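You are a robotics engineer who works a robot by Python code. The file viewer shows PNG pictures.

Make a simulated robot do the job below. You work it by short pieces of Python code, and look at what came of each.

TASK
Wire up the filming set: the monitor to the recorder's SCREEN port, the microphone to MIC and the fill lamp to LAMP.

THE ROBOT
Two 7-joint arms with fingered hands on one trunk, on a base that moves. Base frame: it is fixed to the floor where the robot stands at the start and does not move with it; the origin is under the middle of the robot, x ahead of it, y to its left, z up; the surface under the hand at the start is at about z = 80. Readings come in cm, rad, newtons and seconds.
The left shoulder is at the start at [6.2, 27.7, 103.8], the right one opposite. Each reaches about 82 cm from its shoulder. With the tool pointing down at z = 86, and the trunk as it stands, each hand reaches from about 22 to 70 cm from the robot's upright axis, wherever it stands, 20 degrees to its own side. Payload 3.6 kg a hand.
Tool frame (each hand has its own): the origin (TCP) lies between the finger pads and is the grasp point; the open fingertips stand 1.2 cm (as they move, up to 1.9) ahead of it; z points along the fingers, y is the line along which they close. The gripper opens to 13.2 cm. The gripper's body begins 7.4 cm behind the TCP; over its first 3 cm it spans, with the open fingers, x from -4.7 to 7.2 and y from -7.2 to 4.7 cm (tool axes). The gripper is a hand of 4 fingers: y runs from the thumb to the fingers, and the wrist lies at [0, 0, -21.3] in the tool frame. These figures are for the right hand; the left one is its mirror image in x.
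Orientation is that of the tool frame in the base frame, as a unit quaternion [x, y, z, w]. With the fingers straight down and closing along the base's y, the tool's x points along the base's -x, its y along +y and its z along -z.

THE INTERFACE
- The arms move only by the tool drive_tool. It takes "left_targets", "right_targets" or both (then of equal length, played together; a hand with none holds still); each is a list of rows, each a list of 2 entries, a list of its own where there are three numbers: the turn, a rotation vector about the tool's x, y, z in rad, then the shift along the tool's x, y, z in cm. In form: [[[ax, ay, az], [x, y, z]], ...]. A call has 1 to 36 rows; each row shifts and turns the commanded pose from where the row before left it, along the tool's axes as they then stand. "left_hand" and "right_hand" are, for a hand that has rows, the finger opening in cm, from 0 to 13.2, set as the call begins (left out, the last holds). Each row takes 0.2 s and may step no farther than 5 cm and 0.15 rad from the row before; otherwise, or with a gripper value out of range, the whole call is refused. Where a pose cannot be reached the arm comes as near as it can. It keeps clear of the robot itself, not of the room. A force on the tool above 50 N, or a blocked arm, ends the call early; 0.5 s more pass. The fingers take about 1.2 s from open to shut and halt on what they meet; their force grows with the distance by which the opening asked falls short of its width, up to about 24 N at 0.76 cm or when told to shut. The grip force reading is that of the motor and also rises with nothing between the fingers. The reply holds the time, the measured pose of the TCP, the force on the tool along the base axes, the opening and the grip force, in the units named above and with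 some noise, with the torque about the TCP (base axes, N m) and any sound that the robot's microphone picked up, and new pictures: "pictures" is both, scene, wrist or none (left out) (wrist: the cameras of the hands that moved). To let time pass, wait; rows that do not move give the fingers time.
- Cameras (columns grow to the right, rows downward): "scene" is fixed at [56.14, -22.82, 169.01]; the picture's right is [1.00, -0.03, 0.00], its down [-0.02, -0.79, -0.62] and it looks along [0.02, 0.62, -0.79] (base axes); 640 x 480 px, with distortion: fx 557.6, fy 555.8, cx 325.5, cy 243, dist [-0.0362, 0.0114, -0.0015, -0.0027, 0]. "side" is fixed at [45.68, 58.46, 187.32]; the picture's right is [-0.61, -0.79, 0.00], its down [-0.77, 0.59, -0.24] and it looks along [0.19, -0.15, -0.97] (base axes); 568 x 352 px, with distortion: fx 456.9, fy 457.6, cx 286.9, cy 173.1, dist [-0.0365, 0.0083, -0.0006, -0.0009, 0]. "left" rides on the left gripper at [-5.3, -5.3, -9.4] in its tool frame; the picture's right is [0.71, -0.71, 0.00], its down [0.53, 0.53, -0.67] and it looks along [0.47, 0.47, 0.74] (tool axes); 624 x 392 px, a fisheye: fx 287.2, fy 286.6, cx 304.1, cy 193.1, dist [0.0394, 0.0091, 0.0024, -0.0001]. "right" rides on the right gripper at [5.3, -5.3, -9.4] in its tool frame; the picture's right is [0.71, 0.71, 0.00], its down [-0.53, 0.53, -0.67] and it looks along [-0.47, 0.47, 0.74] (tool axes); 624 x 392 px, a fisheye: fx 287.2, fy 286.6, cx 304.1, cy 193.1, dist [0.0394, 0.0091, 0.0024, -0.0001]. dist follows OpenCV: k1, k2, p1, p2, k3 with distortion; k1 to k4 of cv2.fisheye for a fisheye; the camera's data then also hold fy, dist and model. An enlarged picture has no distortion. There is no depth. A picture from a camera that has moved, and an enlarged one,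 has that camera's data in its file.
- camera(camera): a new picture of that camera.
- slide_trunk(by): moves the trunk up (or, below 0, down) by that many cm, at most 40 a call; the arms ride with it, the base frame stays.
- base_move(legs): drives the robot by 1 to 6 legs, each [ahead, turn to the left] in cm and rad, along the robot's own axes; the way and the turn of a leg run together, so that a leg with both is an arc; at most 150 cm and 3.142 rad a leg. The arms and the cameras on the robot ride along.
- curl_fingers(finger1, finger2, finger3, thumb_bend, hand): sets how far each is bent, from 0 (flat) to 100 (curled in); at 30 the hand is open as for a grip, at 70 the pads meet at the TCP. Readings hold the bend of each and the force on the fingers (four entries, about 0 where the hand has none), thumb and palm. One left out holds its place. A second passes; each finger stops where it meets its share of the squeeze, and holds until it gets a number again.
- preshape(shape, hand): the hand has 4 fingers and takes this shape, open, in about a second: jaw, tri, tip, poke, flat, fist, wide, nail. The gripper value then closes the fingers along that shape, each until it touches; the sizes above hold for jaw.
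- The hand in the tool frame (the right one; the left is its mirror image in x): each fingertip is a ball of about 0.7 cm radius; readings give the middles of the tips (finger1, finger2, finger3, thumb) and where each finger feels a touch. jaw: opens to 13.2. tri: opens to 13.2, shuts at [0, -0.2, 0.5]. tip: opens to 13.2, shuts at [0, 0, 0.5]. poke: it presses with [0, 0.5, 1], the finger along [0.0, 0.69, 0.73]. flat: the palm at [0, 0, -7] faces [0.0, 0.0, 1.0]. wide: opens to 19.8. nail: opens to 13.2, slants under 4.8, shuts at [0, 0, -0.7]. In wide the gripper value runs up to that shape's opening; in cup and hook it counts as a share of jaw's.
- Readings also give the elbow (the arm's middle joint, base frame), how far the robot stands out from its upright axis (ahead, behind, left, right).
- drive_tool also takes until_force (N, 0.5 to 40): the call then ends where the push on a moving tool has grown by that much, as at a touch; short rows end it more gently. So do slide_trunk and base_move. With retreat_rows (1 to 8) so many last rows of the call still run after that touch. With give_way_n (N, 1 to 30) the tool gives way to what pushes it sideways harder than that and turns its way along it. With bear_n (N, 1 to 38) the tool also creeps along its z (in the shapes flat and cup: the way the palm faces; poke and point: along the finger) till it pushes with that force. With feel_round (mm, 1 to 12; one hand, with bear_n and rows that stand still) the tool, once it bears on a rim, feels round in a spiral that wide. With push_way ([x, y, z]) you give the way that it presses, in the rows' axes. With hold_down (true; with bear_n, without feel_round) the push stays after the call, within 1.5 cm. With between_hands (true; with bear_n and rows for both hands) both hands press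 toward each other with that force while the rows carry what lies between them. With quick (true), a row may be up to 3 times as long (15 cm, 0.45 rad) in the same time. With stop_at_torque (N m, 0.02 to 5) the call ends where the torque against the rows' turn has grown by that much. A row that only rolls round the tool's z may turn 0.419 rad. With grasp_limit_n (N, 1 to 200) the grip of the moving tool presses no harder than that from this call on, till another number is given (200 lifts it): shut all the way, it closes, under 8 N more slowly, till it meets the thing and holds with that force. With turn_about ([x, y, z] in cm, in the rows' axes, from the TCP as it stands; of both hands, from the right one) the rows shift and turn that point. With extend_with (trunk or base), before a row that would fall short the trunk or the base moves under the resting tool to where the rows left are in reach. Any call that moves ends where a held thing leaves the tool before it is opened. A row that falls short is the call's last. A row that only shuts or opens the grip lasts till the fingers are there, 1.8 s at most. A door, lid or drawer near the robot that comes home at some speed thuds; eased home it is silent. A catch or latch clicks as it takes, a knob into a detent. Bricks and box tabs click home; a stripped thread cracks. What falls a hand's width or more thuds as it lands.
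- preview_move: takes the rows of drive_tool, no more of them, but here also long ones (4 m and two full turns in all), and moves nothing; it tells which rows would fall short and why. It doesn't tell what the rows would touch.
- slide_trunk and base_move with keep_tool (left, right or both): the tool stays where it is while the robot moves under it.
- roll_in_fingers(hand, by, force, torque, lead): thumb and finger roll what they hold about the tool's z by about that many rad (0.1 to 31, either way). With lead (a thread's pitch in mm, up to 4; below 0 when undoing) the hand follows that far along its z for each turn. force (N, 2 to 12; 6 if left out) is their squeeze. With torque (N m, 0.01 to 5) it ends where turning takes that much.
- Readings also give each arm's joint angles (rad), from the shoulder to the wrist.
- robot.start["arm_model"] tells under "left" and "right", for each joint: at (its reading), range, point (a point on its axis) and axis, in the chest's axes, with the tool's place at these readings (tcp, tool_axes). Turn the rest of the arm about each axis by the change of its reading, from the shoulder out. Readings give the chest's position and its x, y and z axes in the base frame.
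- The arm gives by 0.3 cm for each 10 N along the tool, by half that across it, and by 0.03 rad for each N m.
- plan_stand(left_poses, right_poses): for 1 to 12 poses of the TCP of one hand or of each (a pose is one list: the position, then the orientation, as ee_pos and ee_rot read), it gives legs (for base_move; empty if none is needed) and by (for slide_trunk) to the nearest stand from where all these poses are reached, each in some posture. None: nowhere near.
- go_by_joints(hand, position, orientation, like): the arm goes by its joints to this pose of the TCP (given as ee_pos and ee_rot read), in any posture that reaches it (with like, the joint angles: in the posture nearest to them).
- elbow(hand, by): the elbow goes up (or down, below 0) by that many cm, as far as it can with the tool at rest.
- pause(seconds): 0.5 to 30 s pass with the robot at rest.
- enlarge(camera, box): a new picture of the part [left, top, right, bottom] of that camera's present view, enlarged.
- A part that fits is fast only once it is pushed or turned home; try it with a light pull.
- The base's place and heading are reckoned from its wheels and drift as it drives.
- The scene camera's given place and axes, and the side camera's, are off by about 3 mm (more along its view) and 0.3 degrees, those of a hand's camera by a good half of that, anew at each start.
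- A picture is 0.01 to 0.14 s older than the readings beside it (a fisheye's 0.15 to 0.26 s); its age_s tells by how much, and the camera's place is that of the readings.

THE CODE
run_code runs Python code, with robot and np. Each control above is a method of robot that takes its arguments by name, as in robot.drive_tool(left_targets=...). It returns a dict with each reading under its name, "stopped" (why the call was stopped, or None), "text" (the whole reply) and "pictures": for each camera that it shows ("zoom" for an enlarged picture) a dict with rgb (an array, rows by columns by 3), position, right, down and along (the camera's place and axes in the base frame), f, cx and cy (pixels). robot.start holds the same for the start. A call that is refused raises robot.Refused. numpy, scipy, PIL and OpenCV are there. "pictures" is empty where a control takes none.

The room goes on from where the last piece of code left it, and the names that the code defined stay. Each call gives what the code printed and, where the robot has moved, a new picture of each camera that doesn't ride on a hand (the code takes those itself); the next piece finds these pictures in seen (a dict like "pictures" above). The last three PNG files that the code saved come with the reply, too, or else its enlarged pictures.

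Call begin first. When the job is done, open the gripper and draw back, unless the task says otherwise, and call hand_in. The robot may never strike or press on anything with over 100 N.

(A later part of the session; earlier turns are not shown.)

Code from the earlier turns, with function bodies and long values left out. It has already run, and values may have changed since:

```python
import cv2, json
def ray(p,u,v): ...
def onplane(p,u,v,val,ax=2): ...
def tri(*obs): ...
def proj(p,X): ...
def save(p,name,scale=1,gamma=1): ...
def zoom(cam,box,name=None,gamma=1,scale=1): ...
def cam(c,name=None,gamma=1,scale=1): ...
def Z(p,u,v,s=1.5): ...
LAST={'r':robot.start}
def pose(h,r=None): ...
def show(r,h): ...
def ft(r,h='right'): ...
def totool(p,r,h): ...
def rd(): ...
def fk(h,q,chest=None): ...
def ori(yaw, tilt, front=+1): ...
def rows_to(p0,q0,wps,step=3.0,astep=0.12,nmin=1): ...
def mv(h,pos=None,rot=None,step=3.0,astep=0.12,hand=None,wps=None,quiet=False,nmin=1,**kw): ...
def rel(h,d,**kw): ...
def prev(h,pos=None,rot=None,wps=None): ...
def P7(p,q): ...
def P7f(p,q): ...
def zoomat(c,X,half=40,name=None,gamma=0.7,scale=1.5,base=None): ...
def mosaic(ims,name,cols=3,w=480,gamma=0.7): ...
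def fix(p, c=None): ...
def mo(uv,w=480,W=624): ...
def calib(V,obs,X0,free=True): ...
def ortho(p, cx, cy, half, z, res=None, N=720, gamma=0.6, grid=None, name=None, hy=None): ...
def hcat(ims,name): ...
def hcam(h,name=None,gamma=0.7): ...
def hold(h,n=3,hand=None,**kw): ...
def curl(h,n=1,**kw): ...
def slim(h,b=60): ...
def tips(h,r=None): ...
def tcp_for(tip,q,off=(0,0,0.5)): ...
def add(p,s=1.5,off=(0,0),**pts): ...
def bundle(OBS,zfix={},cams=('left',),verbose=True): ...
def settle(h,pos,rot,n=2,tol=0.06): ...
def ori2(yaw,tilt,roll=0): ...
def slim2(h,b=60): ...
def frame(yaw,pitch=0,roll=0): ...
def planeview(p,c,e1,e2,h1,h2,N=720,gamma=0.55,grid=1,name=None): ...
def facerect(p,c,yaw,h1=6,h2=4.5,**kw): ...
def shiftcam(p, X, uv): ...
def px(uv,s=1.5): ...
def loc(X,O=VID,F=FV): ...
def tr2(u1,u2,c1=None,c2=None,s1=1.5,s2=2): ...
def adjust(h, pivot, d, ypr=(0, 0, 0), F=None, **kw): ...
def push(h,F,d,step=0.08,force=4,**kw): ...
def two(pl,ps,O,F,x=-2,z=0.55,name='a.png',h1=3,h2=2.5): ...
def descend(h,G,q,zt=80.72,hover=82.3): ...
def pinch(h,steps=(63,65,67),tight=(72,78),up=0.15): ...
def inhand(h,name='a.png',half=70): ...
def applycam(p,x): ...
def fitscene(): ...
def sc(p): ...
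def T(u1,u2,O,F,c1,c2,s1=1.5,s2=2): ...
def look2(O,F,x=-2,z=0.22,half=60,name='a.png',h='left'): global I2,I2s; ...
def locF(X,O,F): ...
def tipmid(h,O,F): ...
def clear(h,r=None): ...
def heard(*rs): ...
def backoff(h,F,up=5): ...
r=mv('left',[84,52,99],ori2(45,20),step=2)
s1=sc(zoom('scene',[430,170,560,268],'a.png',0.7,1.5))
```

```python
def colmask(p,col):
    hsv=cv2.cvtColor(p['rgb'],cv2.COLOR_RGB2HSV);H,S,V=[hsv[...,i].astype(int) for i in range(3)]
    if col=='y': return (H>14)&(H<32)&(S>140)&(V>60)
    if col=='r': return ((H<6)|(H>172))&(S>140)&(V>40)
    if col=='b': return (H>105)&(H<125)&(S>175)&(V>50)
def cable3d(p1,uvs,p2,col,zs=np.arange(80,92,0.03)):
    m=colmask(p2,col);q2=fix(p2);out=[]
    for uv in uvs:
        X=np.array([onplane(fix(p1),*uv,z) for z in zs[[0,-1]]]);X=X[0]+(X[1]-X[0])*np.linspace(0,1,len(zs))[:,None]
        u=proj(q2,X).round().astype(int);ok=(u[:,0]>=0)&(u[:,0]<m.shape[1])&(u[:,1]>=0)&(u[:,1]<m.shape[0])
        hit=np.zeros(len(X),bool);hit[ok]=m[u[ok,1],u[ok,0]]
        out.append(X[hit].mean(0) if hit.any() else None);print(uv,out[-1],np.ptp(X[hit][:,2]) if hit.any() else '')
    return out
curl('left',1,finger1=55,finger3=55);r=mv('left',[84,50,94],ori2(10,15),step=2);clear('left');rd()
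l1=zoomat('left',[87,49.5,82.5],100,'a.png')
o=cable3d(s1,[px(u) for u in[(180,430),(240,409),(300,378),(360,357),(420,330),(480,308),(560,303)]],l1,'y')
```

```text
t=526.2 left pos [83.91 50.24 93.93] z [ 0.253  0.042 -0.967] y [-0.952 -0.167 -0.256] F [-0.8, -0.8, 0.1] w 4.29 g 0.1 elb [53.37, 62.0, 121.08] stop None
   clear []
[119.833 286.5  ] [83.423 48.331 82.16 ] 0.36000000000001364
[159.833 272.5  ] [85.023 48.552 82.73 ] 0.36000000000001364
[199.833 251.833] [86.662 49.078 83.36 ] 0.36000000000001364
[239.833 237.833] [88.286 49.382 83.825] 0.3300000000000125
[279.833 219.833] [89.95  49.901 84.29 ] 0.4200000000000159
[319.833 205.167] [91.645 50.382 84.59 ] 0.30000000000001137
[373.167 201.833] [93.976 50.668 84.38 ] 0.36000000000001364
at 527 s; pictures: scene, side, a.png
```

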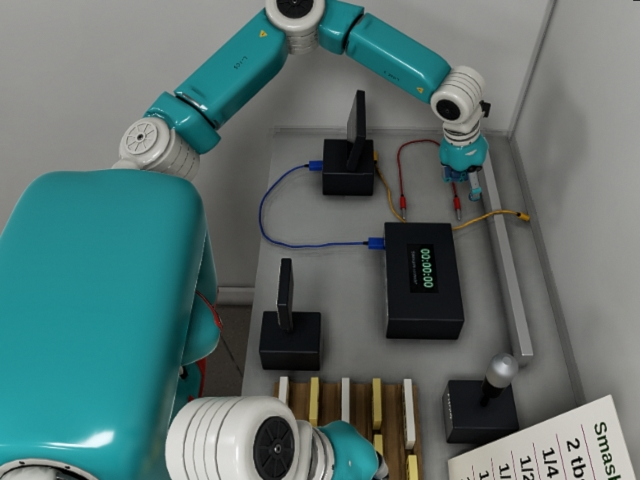

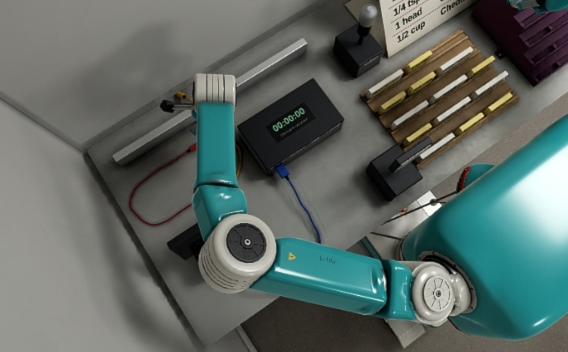

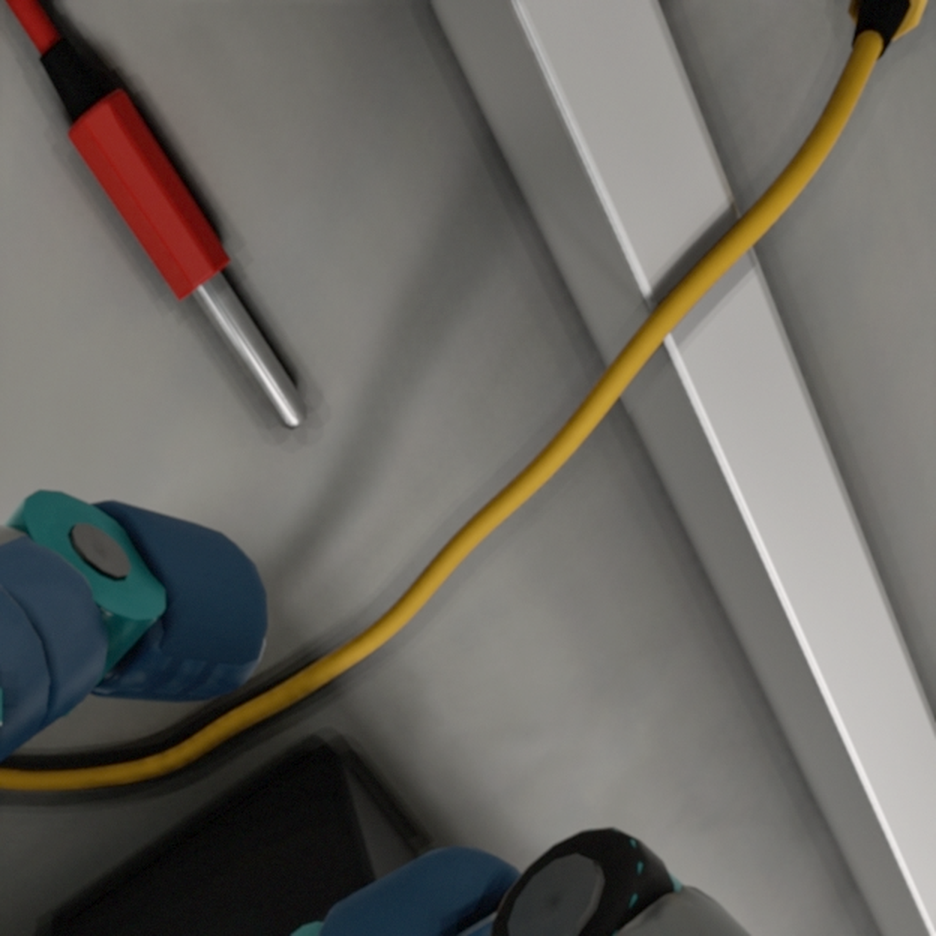

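```python
r=rd();show(r,'left');ft(r,'left');show(r,'right')
cam('scene','a.png',0.7,1.5);cam('side','b.png',0.7,1.7);hcam('left','c.png')
```

```text
t=527.2 left pos [83.94 50.22 93.93] z [ 0.254  0.044 -0.966] y [-0.951 -0.171 -0.258] F [-0.3, -0.2, -0.3] w 4.29 g 0.0 elb [53.37, 62.0, 121.08] stop None
fingers [[-3.11, 0.01, 0.55], [-0.03, -0.61, -2.23], [3.11, -0.03, 0.46], [0.03, 2.35, -3.78]] [55.0, 87.0, 55.0, 100.0] 4.29 [0.0, 0.0, 0.0, 0.1, 0.1, 0.1] 0.0
t=527.2 right pos [ 60.97  -8.16 112.7 ] z [ 0.521  0.092 -0.848] y [-0.835 -0.148 -0.529] F [-0.1, -0.4, -0.2] w 3.49 g 0.0 elb [45.31, -36.71, 120.79] stop None
at 527 s; pictures: scene, side, a.png, b.png, c.png
```

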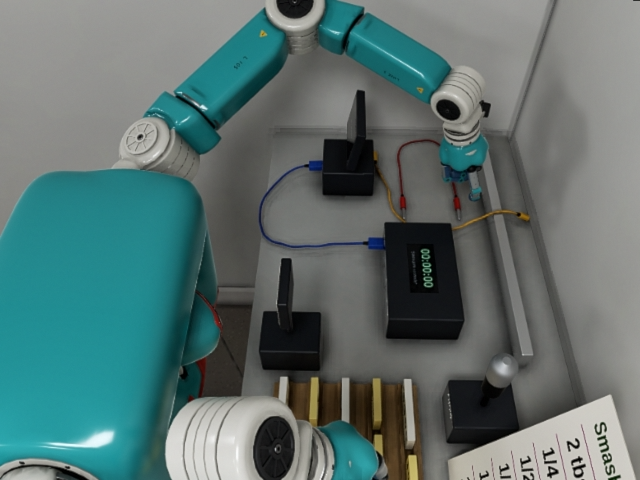

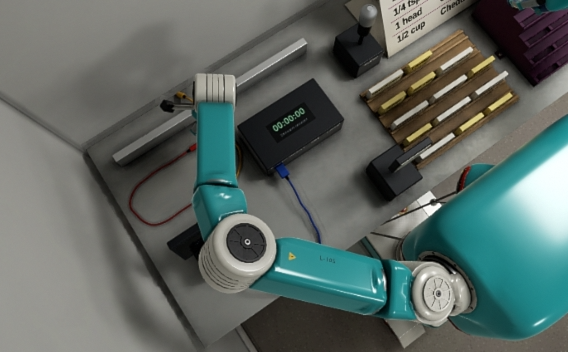

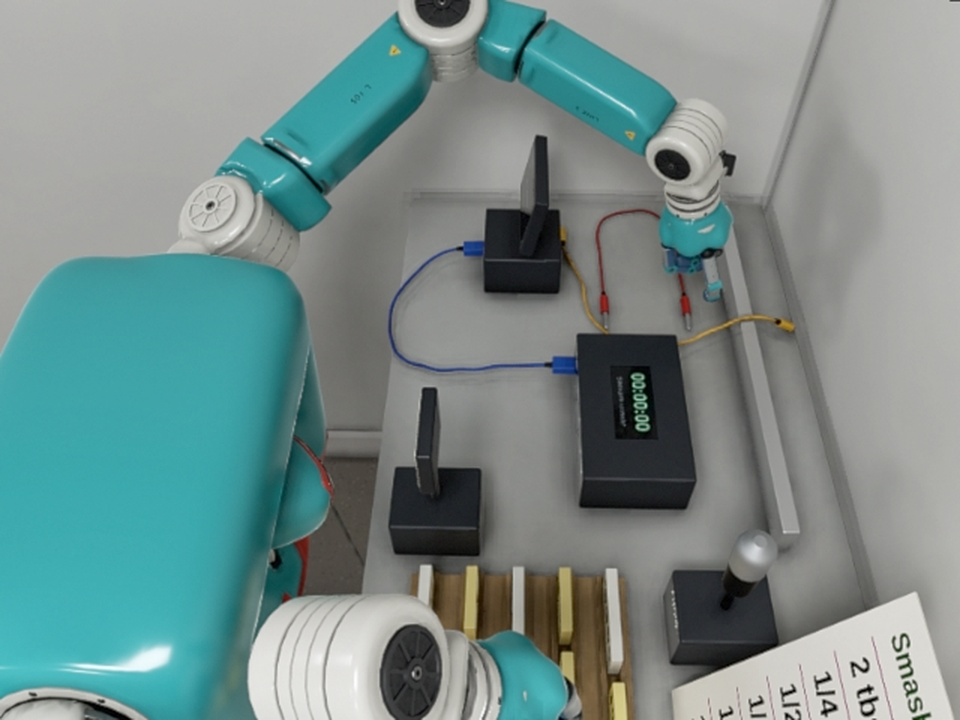

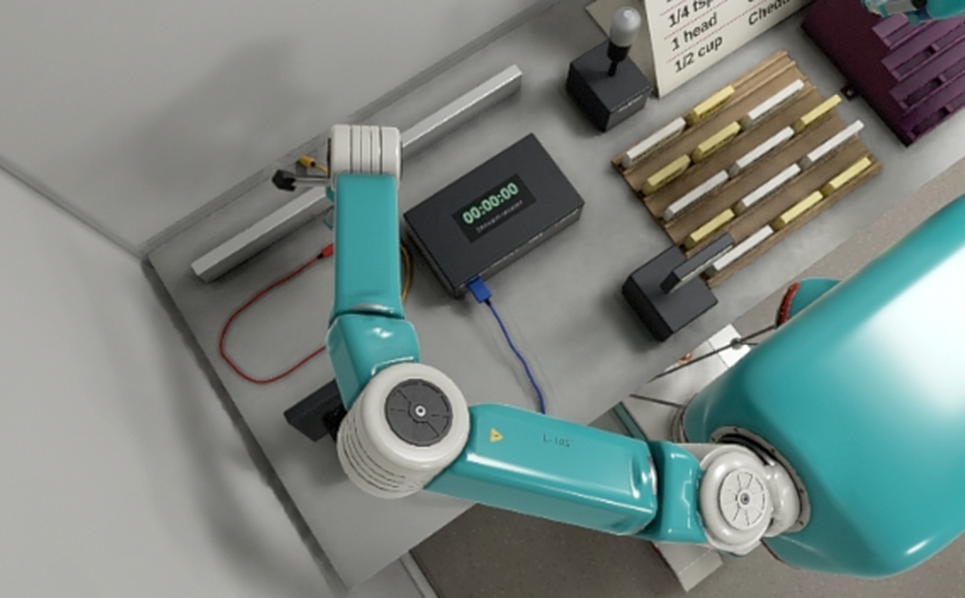

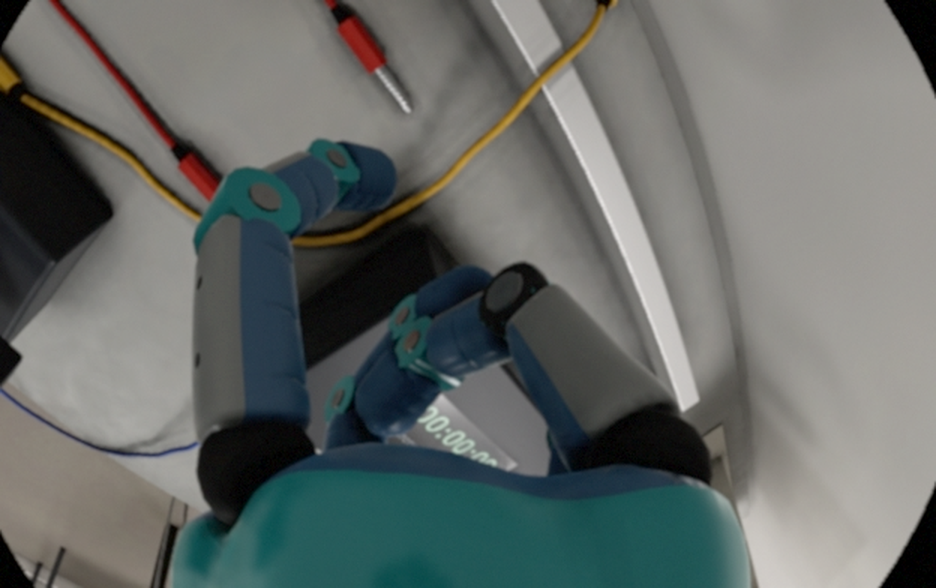

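```python
h='left'
q=ori2(12,10)
G=np.array([87.2,49.2,82.4])
prev(h,wps=[(tcp_for(G+[0,0,6],q),q),(tcp_for(G,q),q)])
r=mv(h,tcp_for(G+[0,0,6],q),q,step=1.5,until_force=4)
r=mv(h,tcp_for(G,q),q,step=0.5,until_force=3);r=rd();show(r,h);print(tips(h));clear(h)
hcam('left','a.png');zoomat('scene',G,50,'b.png')
```

```text
every row is in reach
left fingertips at the last pose, as now bent (base frame): [[86.5, 52.1, 82.5], [87.2, 49.1, 85.3], [87.7, 46.1, 82.5], [84.2, 48.5, 86.3]]
t=530.1 left pos [87.   49.1  88.95] z [ 0.169  0.035 -0.985] y [-0.963 -0.205 -0.173] F [0.6, -0.5, 0.1] w 4.29 g 0.1 elb [57.08, 58.48, 117.9] stop None
t=533.1 left pos [87.14 49.14 82.88] z [ 0.169  0.038 -0.985] y [-0.963 -0.204 -0.173] F [0.3, -0.8, -0.1] w 4.29 g 0.0 elb [58.38, 58.07, 114.61] stop None
t=533.6 left pos [87.11 49.15 82.88] z [ 0.169  0.035 -0.985] y [-0.963 -0.205 -0.173] F [-0.2, 0.9, 0.5] w 4.29 g 0.1 elb [58.38, 58.07, 114.61] stop None
[[86.548 52.209 82.333]
 [87.314 49.227 85.182]
 [87.862 46.13  82.436]
 [84.212 48.509 86.197]]
   clear []
at 534 s; pictures: scene, side, a.png, b.png
```

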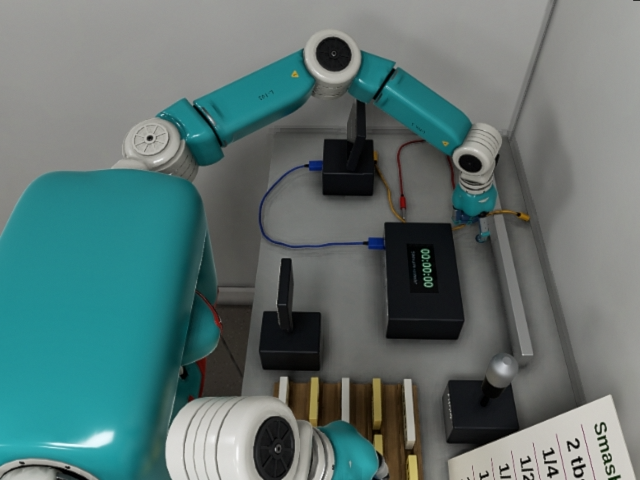

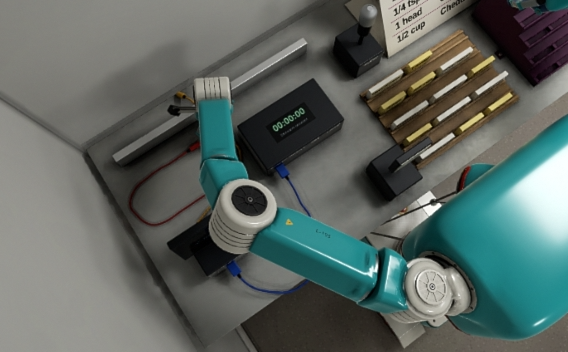

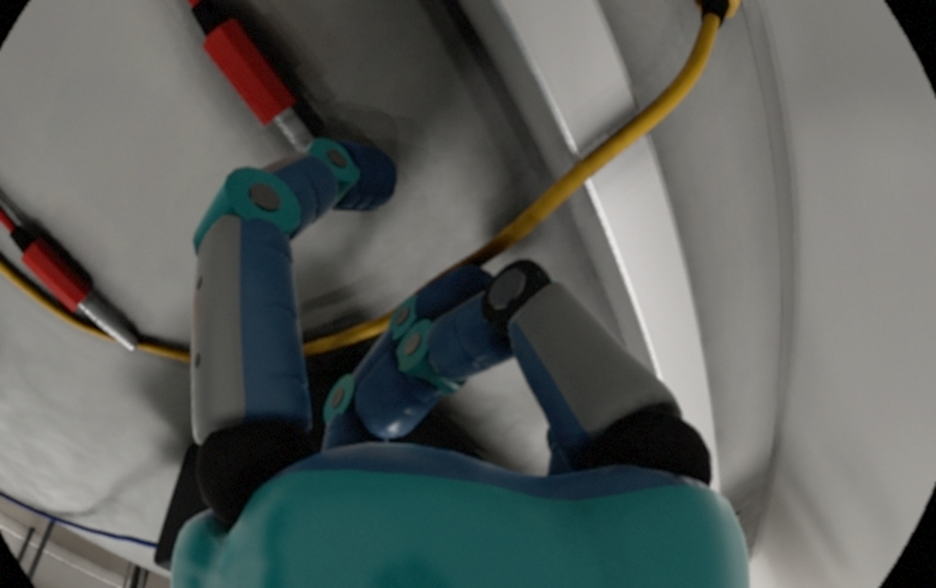

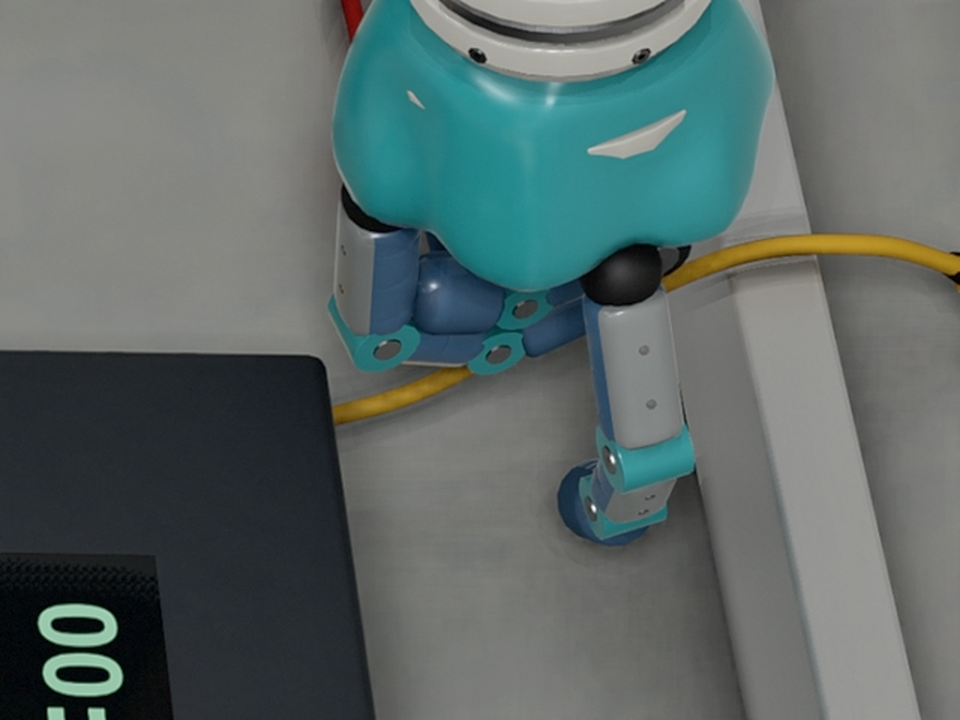

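```python
for b in (62,68,71,74):
    r=curl(h,1,finger1=b,finger3=b);print(b,r[h+'_fingertips'][0],r[h+'_fingertips'][2],r[h+'_finger forces'],r[h+'_contact_force'])
hcam('left','a.png')
r=rel(h,[0,0,4],step=0.7,until_force=5);r=rd();show(r,h);ft(r,h)
hcam('left','b.png');zoomat('scene',G+[0,0,3],80,'c.png')
```

```text
62 [-1.98, -0.06, 0.51] [2.02, -0.07, 0.47] [0.0, 0.1, 0.0, 0.0, 0.0, 0.0] [-0.1, 0.5, -0.2]
68 [-0.94, -0.02, 0.64] [1.01, -0.01, 0.55] [0.0, 0.0, 0.0, 0.1, 0.0, 0.0] [0.3, 0.7, -0.2]
71 [-0.54, -0.03, 0.5] [0.63, 0.0, 0.49] [0.0, 0.0, 0.1, 0.1, 0.0, 0.1] [0.4, -0.5, -0.2]
74 [-0.52, 0.02, 0.3] [0.51, 0.01, 0.26] [0.1, 0.1, 0.1, 0.0, 0.1, 0.1] [0.7, -0.3, 0.2]
t=540.1 left pos [87.13 49.09 86.97] z [ 0.17   0.036 -0.985] y [-0.963 -0.204 -0.174] F [-0.8, -0.3, 0.5] w 3.24 g 0.0 elb [57.77, 57.85, 117.22] stop None
t=540.7 left pos [87.13 49.09 86.93] z [ 0.169  0.035 -0.985] y [-0.963 -0.205 -0.173] F [0.0, -0.5, 0.4] w 3.22 g 0.1 elb [57.4, 57.86, 116.97] stop None
fingers [[-0.52, 0.02, 0.3], [-0.03, -0.61, -2.23], [0.51, 0.01, 0.26], [-0.03, 2.31, -3.79]] [72.0, 87.0, 72.0, 100.0] 3.22 [0.1, 0.0, 0.0, 0.1, 0.1, 0.0] 0.1
at 541 s; pictures: scene, side, a.png, b.png, c.png
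```

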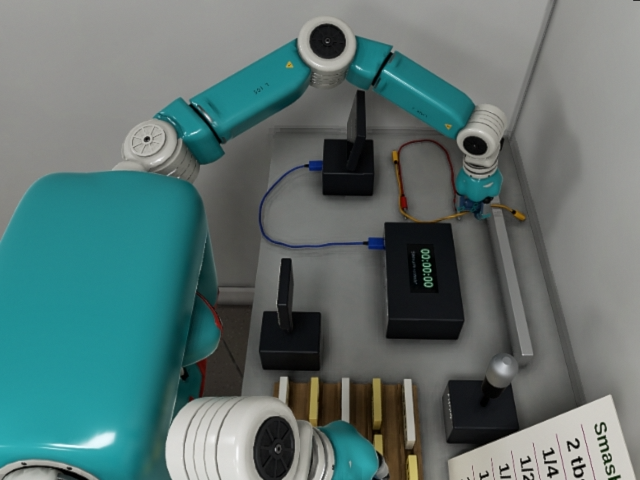

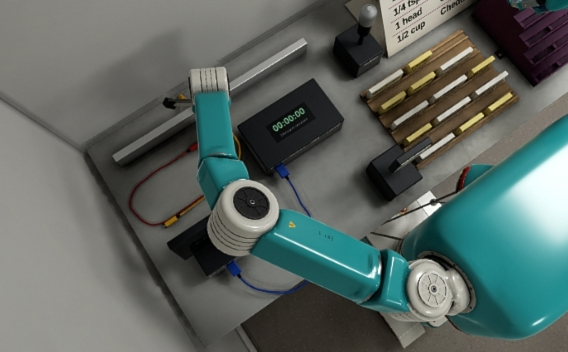

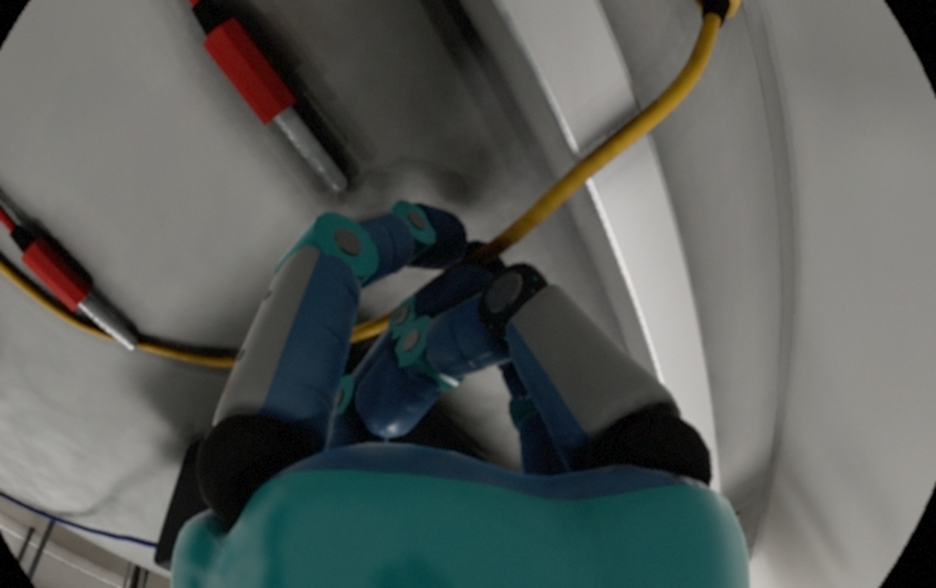

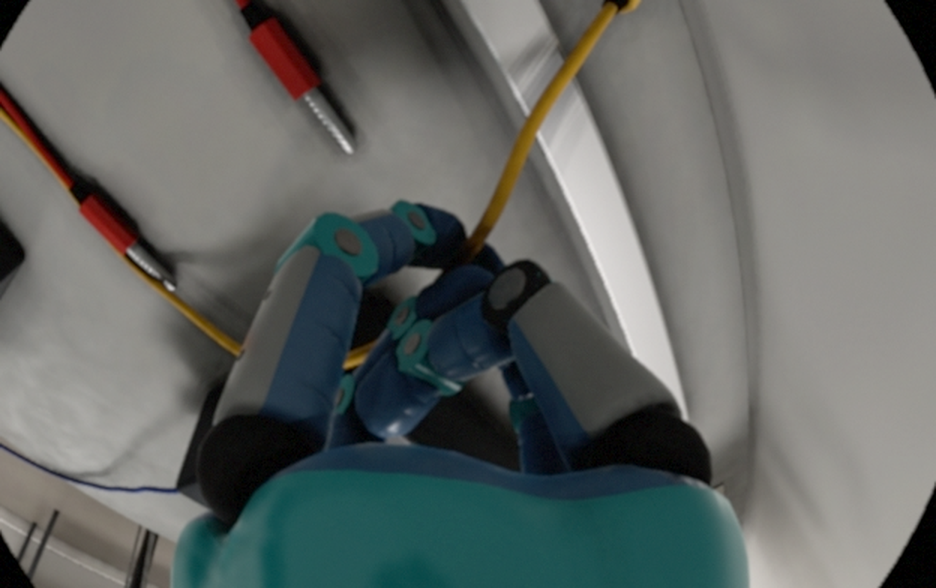

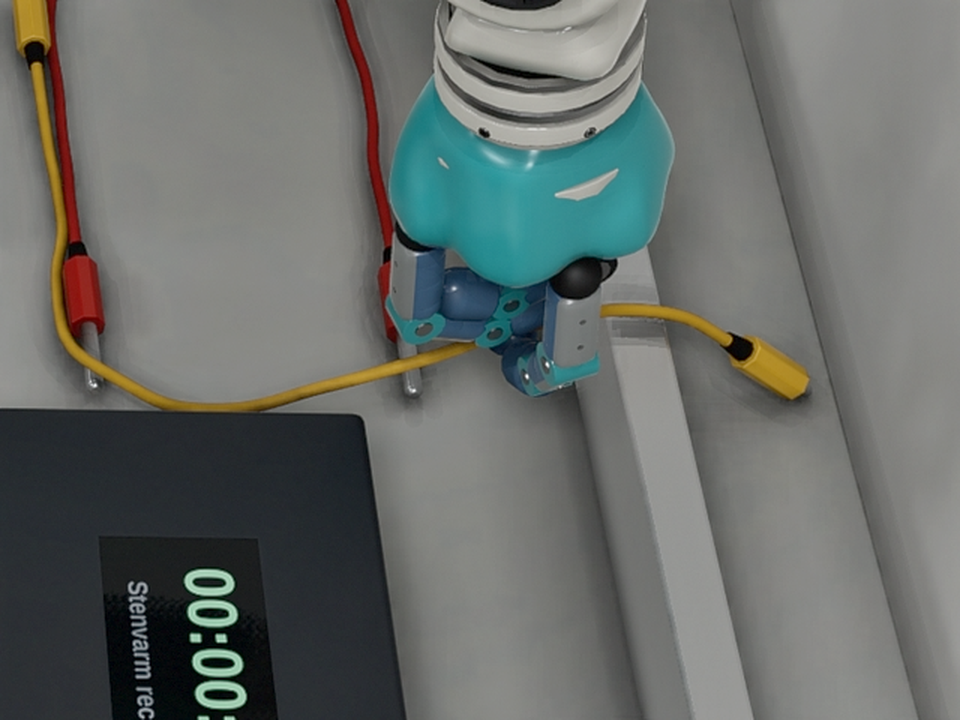

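```python
q=ori2(12,10)
r=mv(h,[86,48,93],q,step=0.8,until_force=5)
cam('scene','a.png',0.7,1.5)
r=mv(h,[80,44,97],ori2(0,10),step=0.8,until_force=5);r=rd();show(r,h);clear(h)
hcam('left','b.png');zoomat('scene',[80,48,88],130,'c.png')
```

```text
t=543.7 left pos [86.16 48.05 92.86] z [ 0.169  0.035 -0.985] y [-0.963 -0.205 -0.173] F [0.2, -0.3, 0.2] w 3.26 g 0.1 elb [56.51, 58.58, 119.9] stop None
t=547.8 left pos [79.91 44.08 97.19] z [ 0.168  0.005 -0.986] y [-0.986 -0.007 -0.168] F [0.0, -0.1, 0.2] w 3.2 g 0.0 elb [53.36, 60.75, 122.86] stop None
t=548.3 left pos [79.92 44.07 97.19] z [ 0.168  0.005 -0.986] y [-0.986 -0.007 -0.168] F [0.2, 0.1, -0.8] w 3.22 g 0.0 elb [53.36, 60.75, 122.86] stop None
   clear []
at 549 s; pictures: scene, side, a.png, b.png, c.png
```

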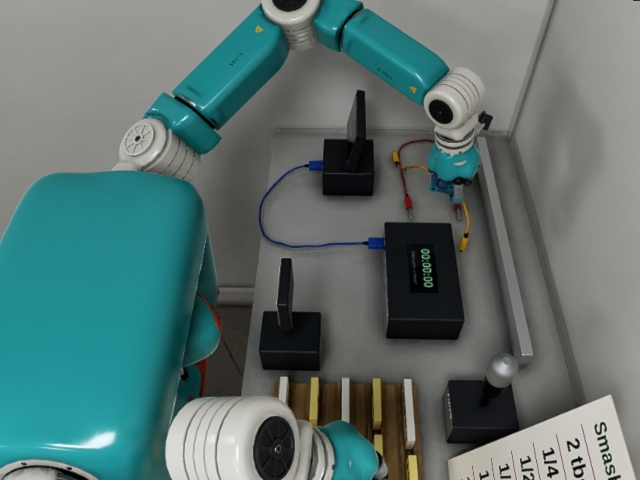

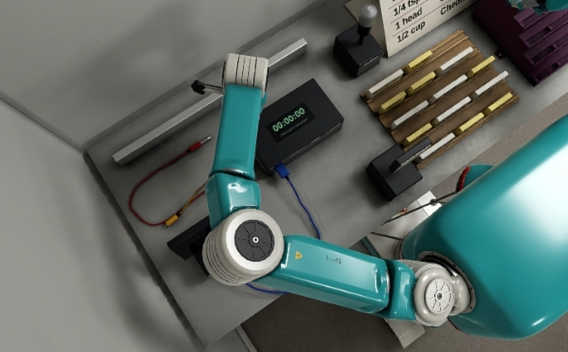

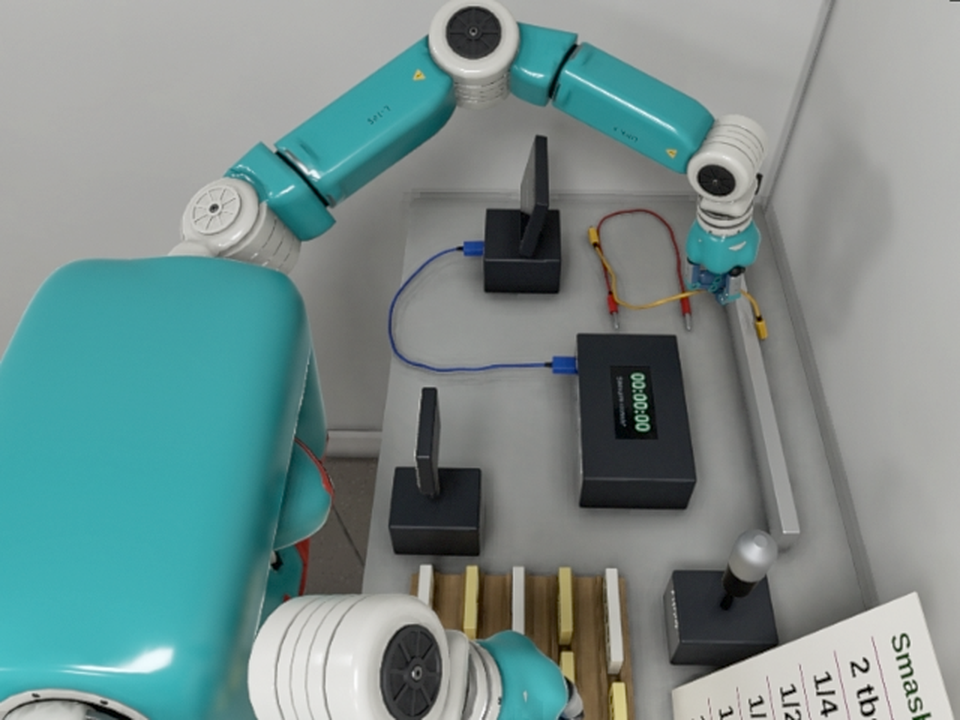

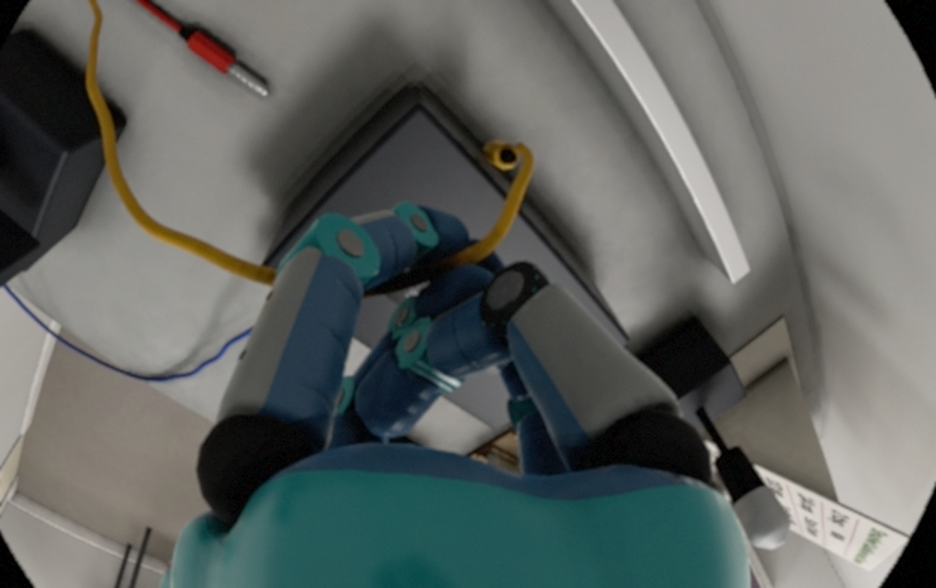

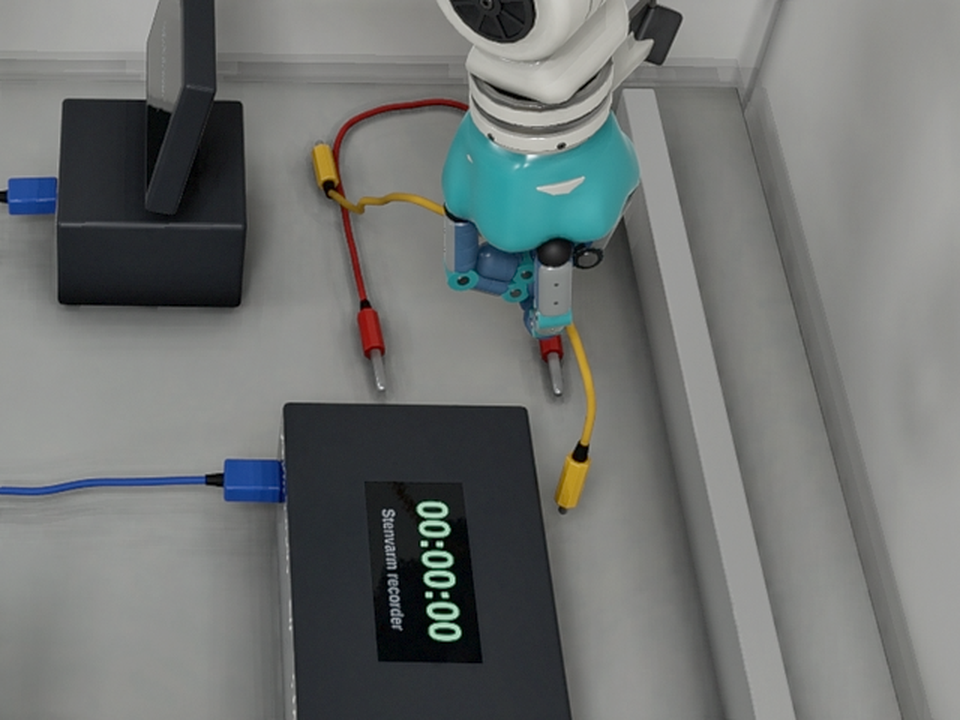

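```python
q=ori2(0,10)
prev(h,wps=[([79,43,102],q),([62,33,102],q),([61,32,94],q),([56,33,91],ori2(-10,5)),([51,34,84],ori2(-10,0))])
r=mv(h,[79,43,102],q,step=0.8,until_force=5)
r=mv(h,[63,34,102],q,step=0.8,until_force=5);r=rd();show(r,h);clear(h)
hcam('left','b.png');zoomat('scene',[66,42,88],150,'c.png')
```

```text
left hand would fall short: row 11, 12 (row 11: joint 3, 4 at its end (1 is at the shoulder); short by 2.2 cm and 0.017 rad; the last pose is in reach with the trunk moved by -5.0 cm; with extend_with the robot looks for a place from which the rows are in reach)
left fingertips at the last pose, as now bent (base frame): [[51.1, 34.5, 83.5], [51.6, 34.0, 86.1], [50.9, 33.7, 83.6], [48.7, 34.5, 87.6]]
t=553.5 left pos [ 79.08  42.89 102.  ] z [ 0.179  0.004 -0.984] y [-0.984  0.006 -0.179] F [0.6, 0.3, -0.5] w 3.23 g 0.1 elb [52.2, 60.37, 125.17] stop None
t=561.5 left pos [ 62.86  33.87 101.99] z [ 0.176 -0.002 -0.984] y [-0.984  0.001 -0.176] F [-0.6, 0.0, 0.5] w 3.23 g 0.0 elb [48.58, 60.58, 129.03] stop None
t=562.0 left pos [ 62.89  33.9  101.97] z [ 0.173 -0.004 -0.985] y [-0.985  0.001 -0.173] F [0.0, 0.9, -0.2] w 3.18 g 0.0 elb [48.58, 60.58, 129.03] stop None
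   clear []
at 562 s; pictures: scene, side, b.png, c.png
```

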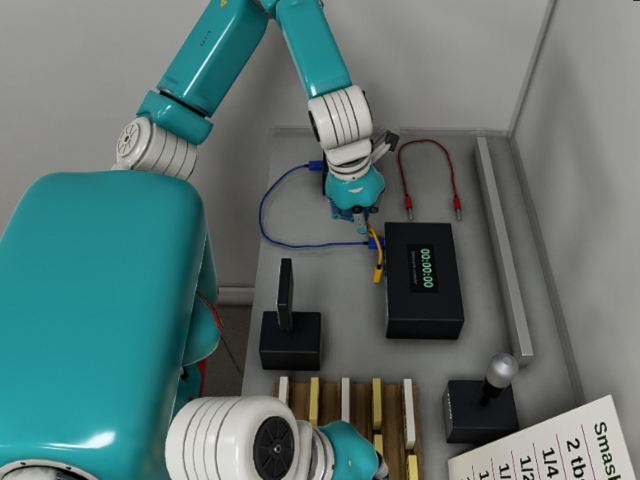

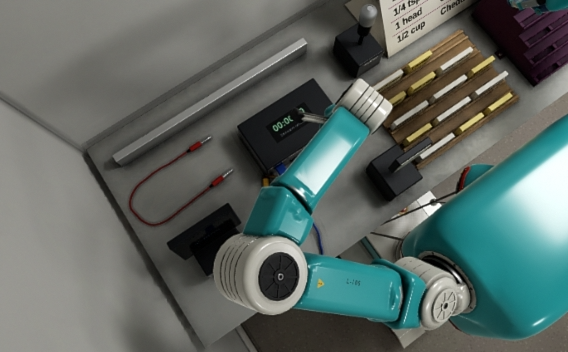

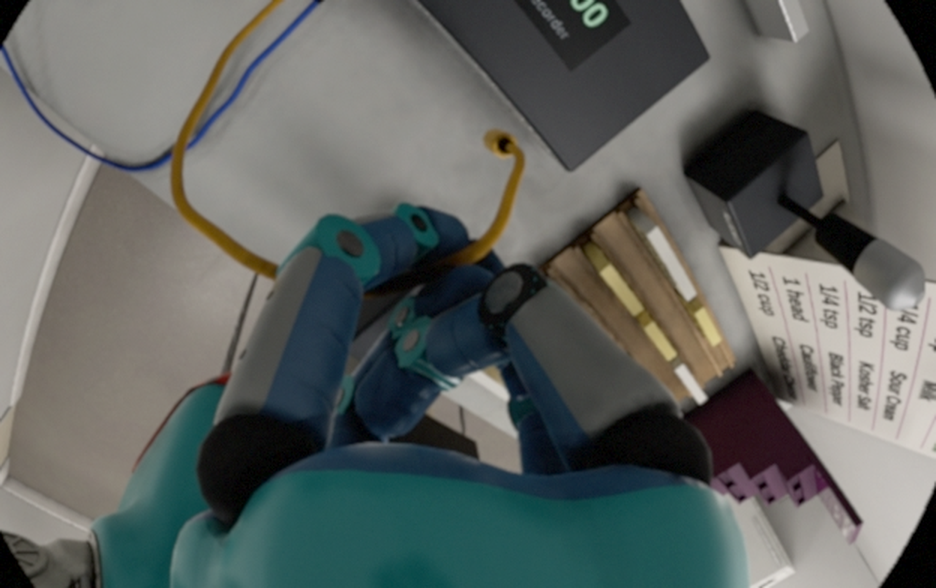

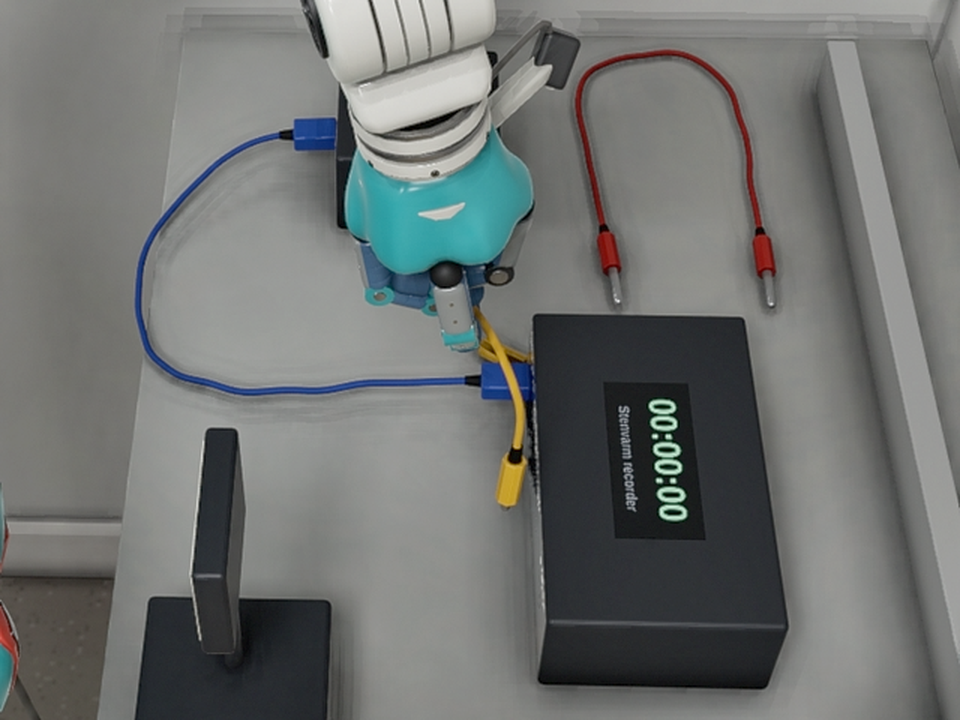

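```python
for t in (0,-10,-20):
    prev(h,wps=[([62,32,94],ori2(0,5)),([57,32,91],ori2(-10,t/2)),([52,33,84],ori2(-10,t))])
zoomat('side',[66,49,82],60,'a.png')
print(LAST['r']['text'])
```

```text
left hand would fall short: row 6 (row 6: joint 3, 4 at its end (1 is at the shoulder); short by 1.2 cm and 0.0 rad; the last pose is in reach with the trunk moved by 5.0 cm; with extend_with the robot looks for a place from which the rows are in reach)
left fingertips at the last pose, as now bent (base frame): [[52.0, 33.5, 83.7], [52.5, 33.0, 86.2], [51.9, 32.7, 83.8], [49.6, 33.5, 87.8]]
every row is in reach
left fingertips at the last pose, as now bent (base frame): [[52.0, 33.5, 83.7], [52.9, 32.9, 86.1], [51.8, 32.7, 83.8], [50.3, 33.4, 88.1]]
every row is in reach
left fingertips at the last pose, as now bent (base frame): [[51.9, 33.5, 83.7], [53.2, 32.9, 85.9], [51.8, 32.7, 83.8], [51.0, 33.3, 88.4]]
t: 562.0
left_ee_pos: [62.89, 33.9, 101.97]
left_ee_rot: [-0.704, 0.705, -0.063, 0.06]
left_contact_force: [0.0, 0.9, -0.2]
left_mean force: [0.26, 0.05, -0.12]
left_ft_torque: [0.04, 0.0, 0.01]
left_grip_width: 3.18
left_grasp_force: 0.0
left_shape: fingers
left_bend: [72.0, 87.0, 72.0, 100.0]
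left_finger forces: [0.0, 0.1, 0.0, 0.1, 0.0, 0.1]
left_fingertips: [[-0.45, 0.02, 0.31], [-0.03, -0.61, -2.23], [0.49, -0.04, 0.23], [0.08, 2.26, -3.76]]
left_joint angles: [2.295, 1.262, -1.799, 2.231, -1.159, 1.271, 1.332]
left_elbow: [48.58, 60.58, 129.03]
right_ee_pos: [60.96, -8.16, 112.72]
right_ee_rot: [0.737, -0.618, 0.177, -0.211]
right_contact_force: [0.3, 0.3, -0.2]
right_mean force: [0.04, 0.09, -0.17]
right_ft_torque: [-0.01, -0.01, -0.01]
right_grip_width: 3.48
right_grasp_force: 0.1
right_shape: fingers
right_bend: [70.0, 86.0, 70.0, 100.0]
right_finger forces: [0.1, 0.0, 0.0, 0.1, 0.0, 0.0]
right_fingertips: [[0.67, -0.05, 0.51], [0.01, -0.6, -2.06], [-0.69, -0.08, 0.56], [0.01, 2.3, -3.74]]
right_joint angles: [1.737, 1.351, -0.749, 2.297, -1.351, 1.684, 1.203]
right_elbow: [45.51, -36.8, 120.52]
trunk travel left (down, up): [-34.9, 32.7]
robot x, y, heading: [25.06, 15.38, -0.043]
stands out: [42.4, 25.0, 53.7, 57.9]
chest position: [26.35, 15.19, 107.3]
chest axes: [[0.997, -0.0447, -0.0634], [0.0448, 0.999, 0.0], [0.0633, -0.0028, 0.998]]
at 562 s; pictures: scene, side, a.png
```

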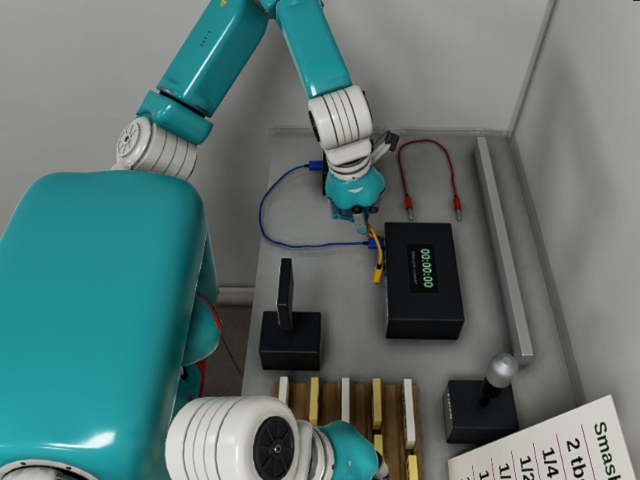

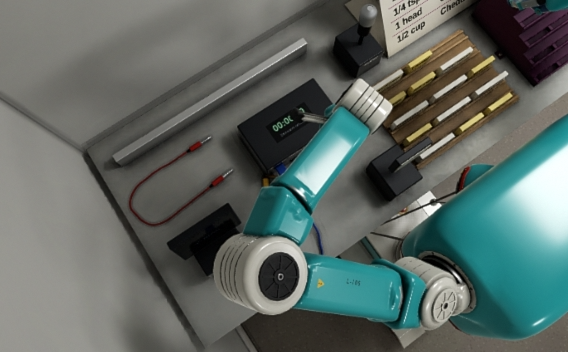

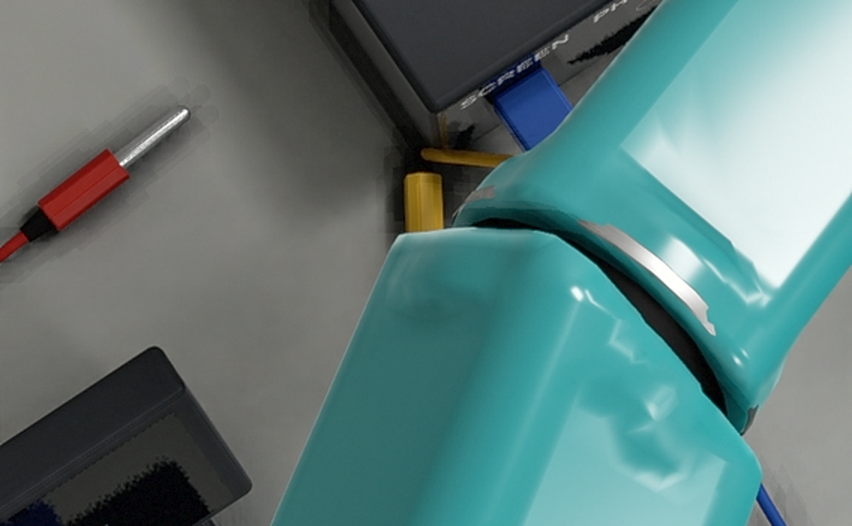

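```python
r=mv(h,[62,32,95],ori2(0,5),step=0.8,until_force=5)
zoomat('scene',[60,38,86],130,'a.png')
r=mv(h,[58,32.5,92],ori2(-5,-5),step=0.6,until_force=5);clear(h)
zoomat('scene',[60,38,86],130,'b.png');hcam('left','c.png')
```

```text
t=565.9 left pos [61.86 31.95 95.11] z [ 0.092  0.001 -0.996] y [-0.996  0.004 -0.092] F [0.4, 0.4, -0.2] w 3.18 g 0.0 elb [52.55, 57.87, 126.87] stop None
t=569.1 left pos [58.05 32.69 91.79] z [-0.089  0.005 -0.996] y [-0.993  0.082  0.089] F [-0.7, 1.2, -1.3] w 3.21 g 0.1 elb [53.78, 58.03, 124.98] stop None
   clear ['hand-lamp head:3.5']
at 569 s; pictures: scene, side, a.png, b.png, c.png
```

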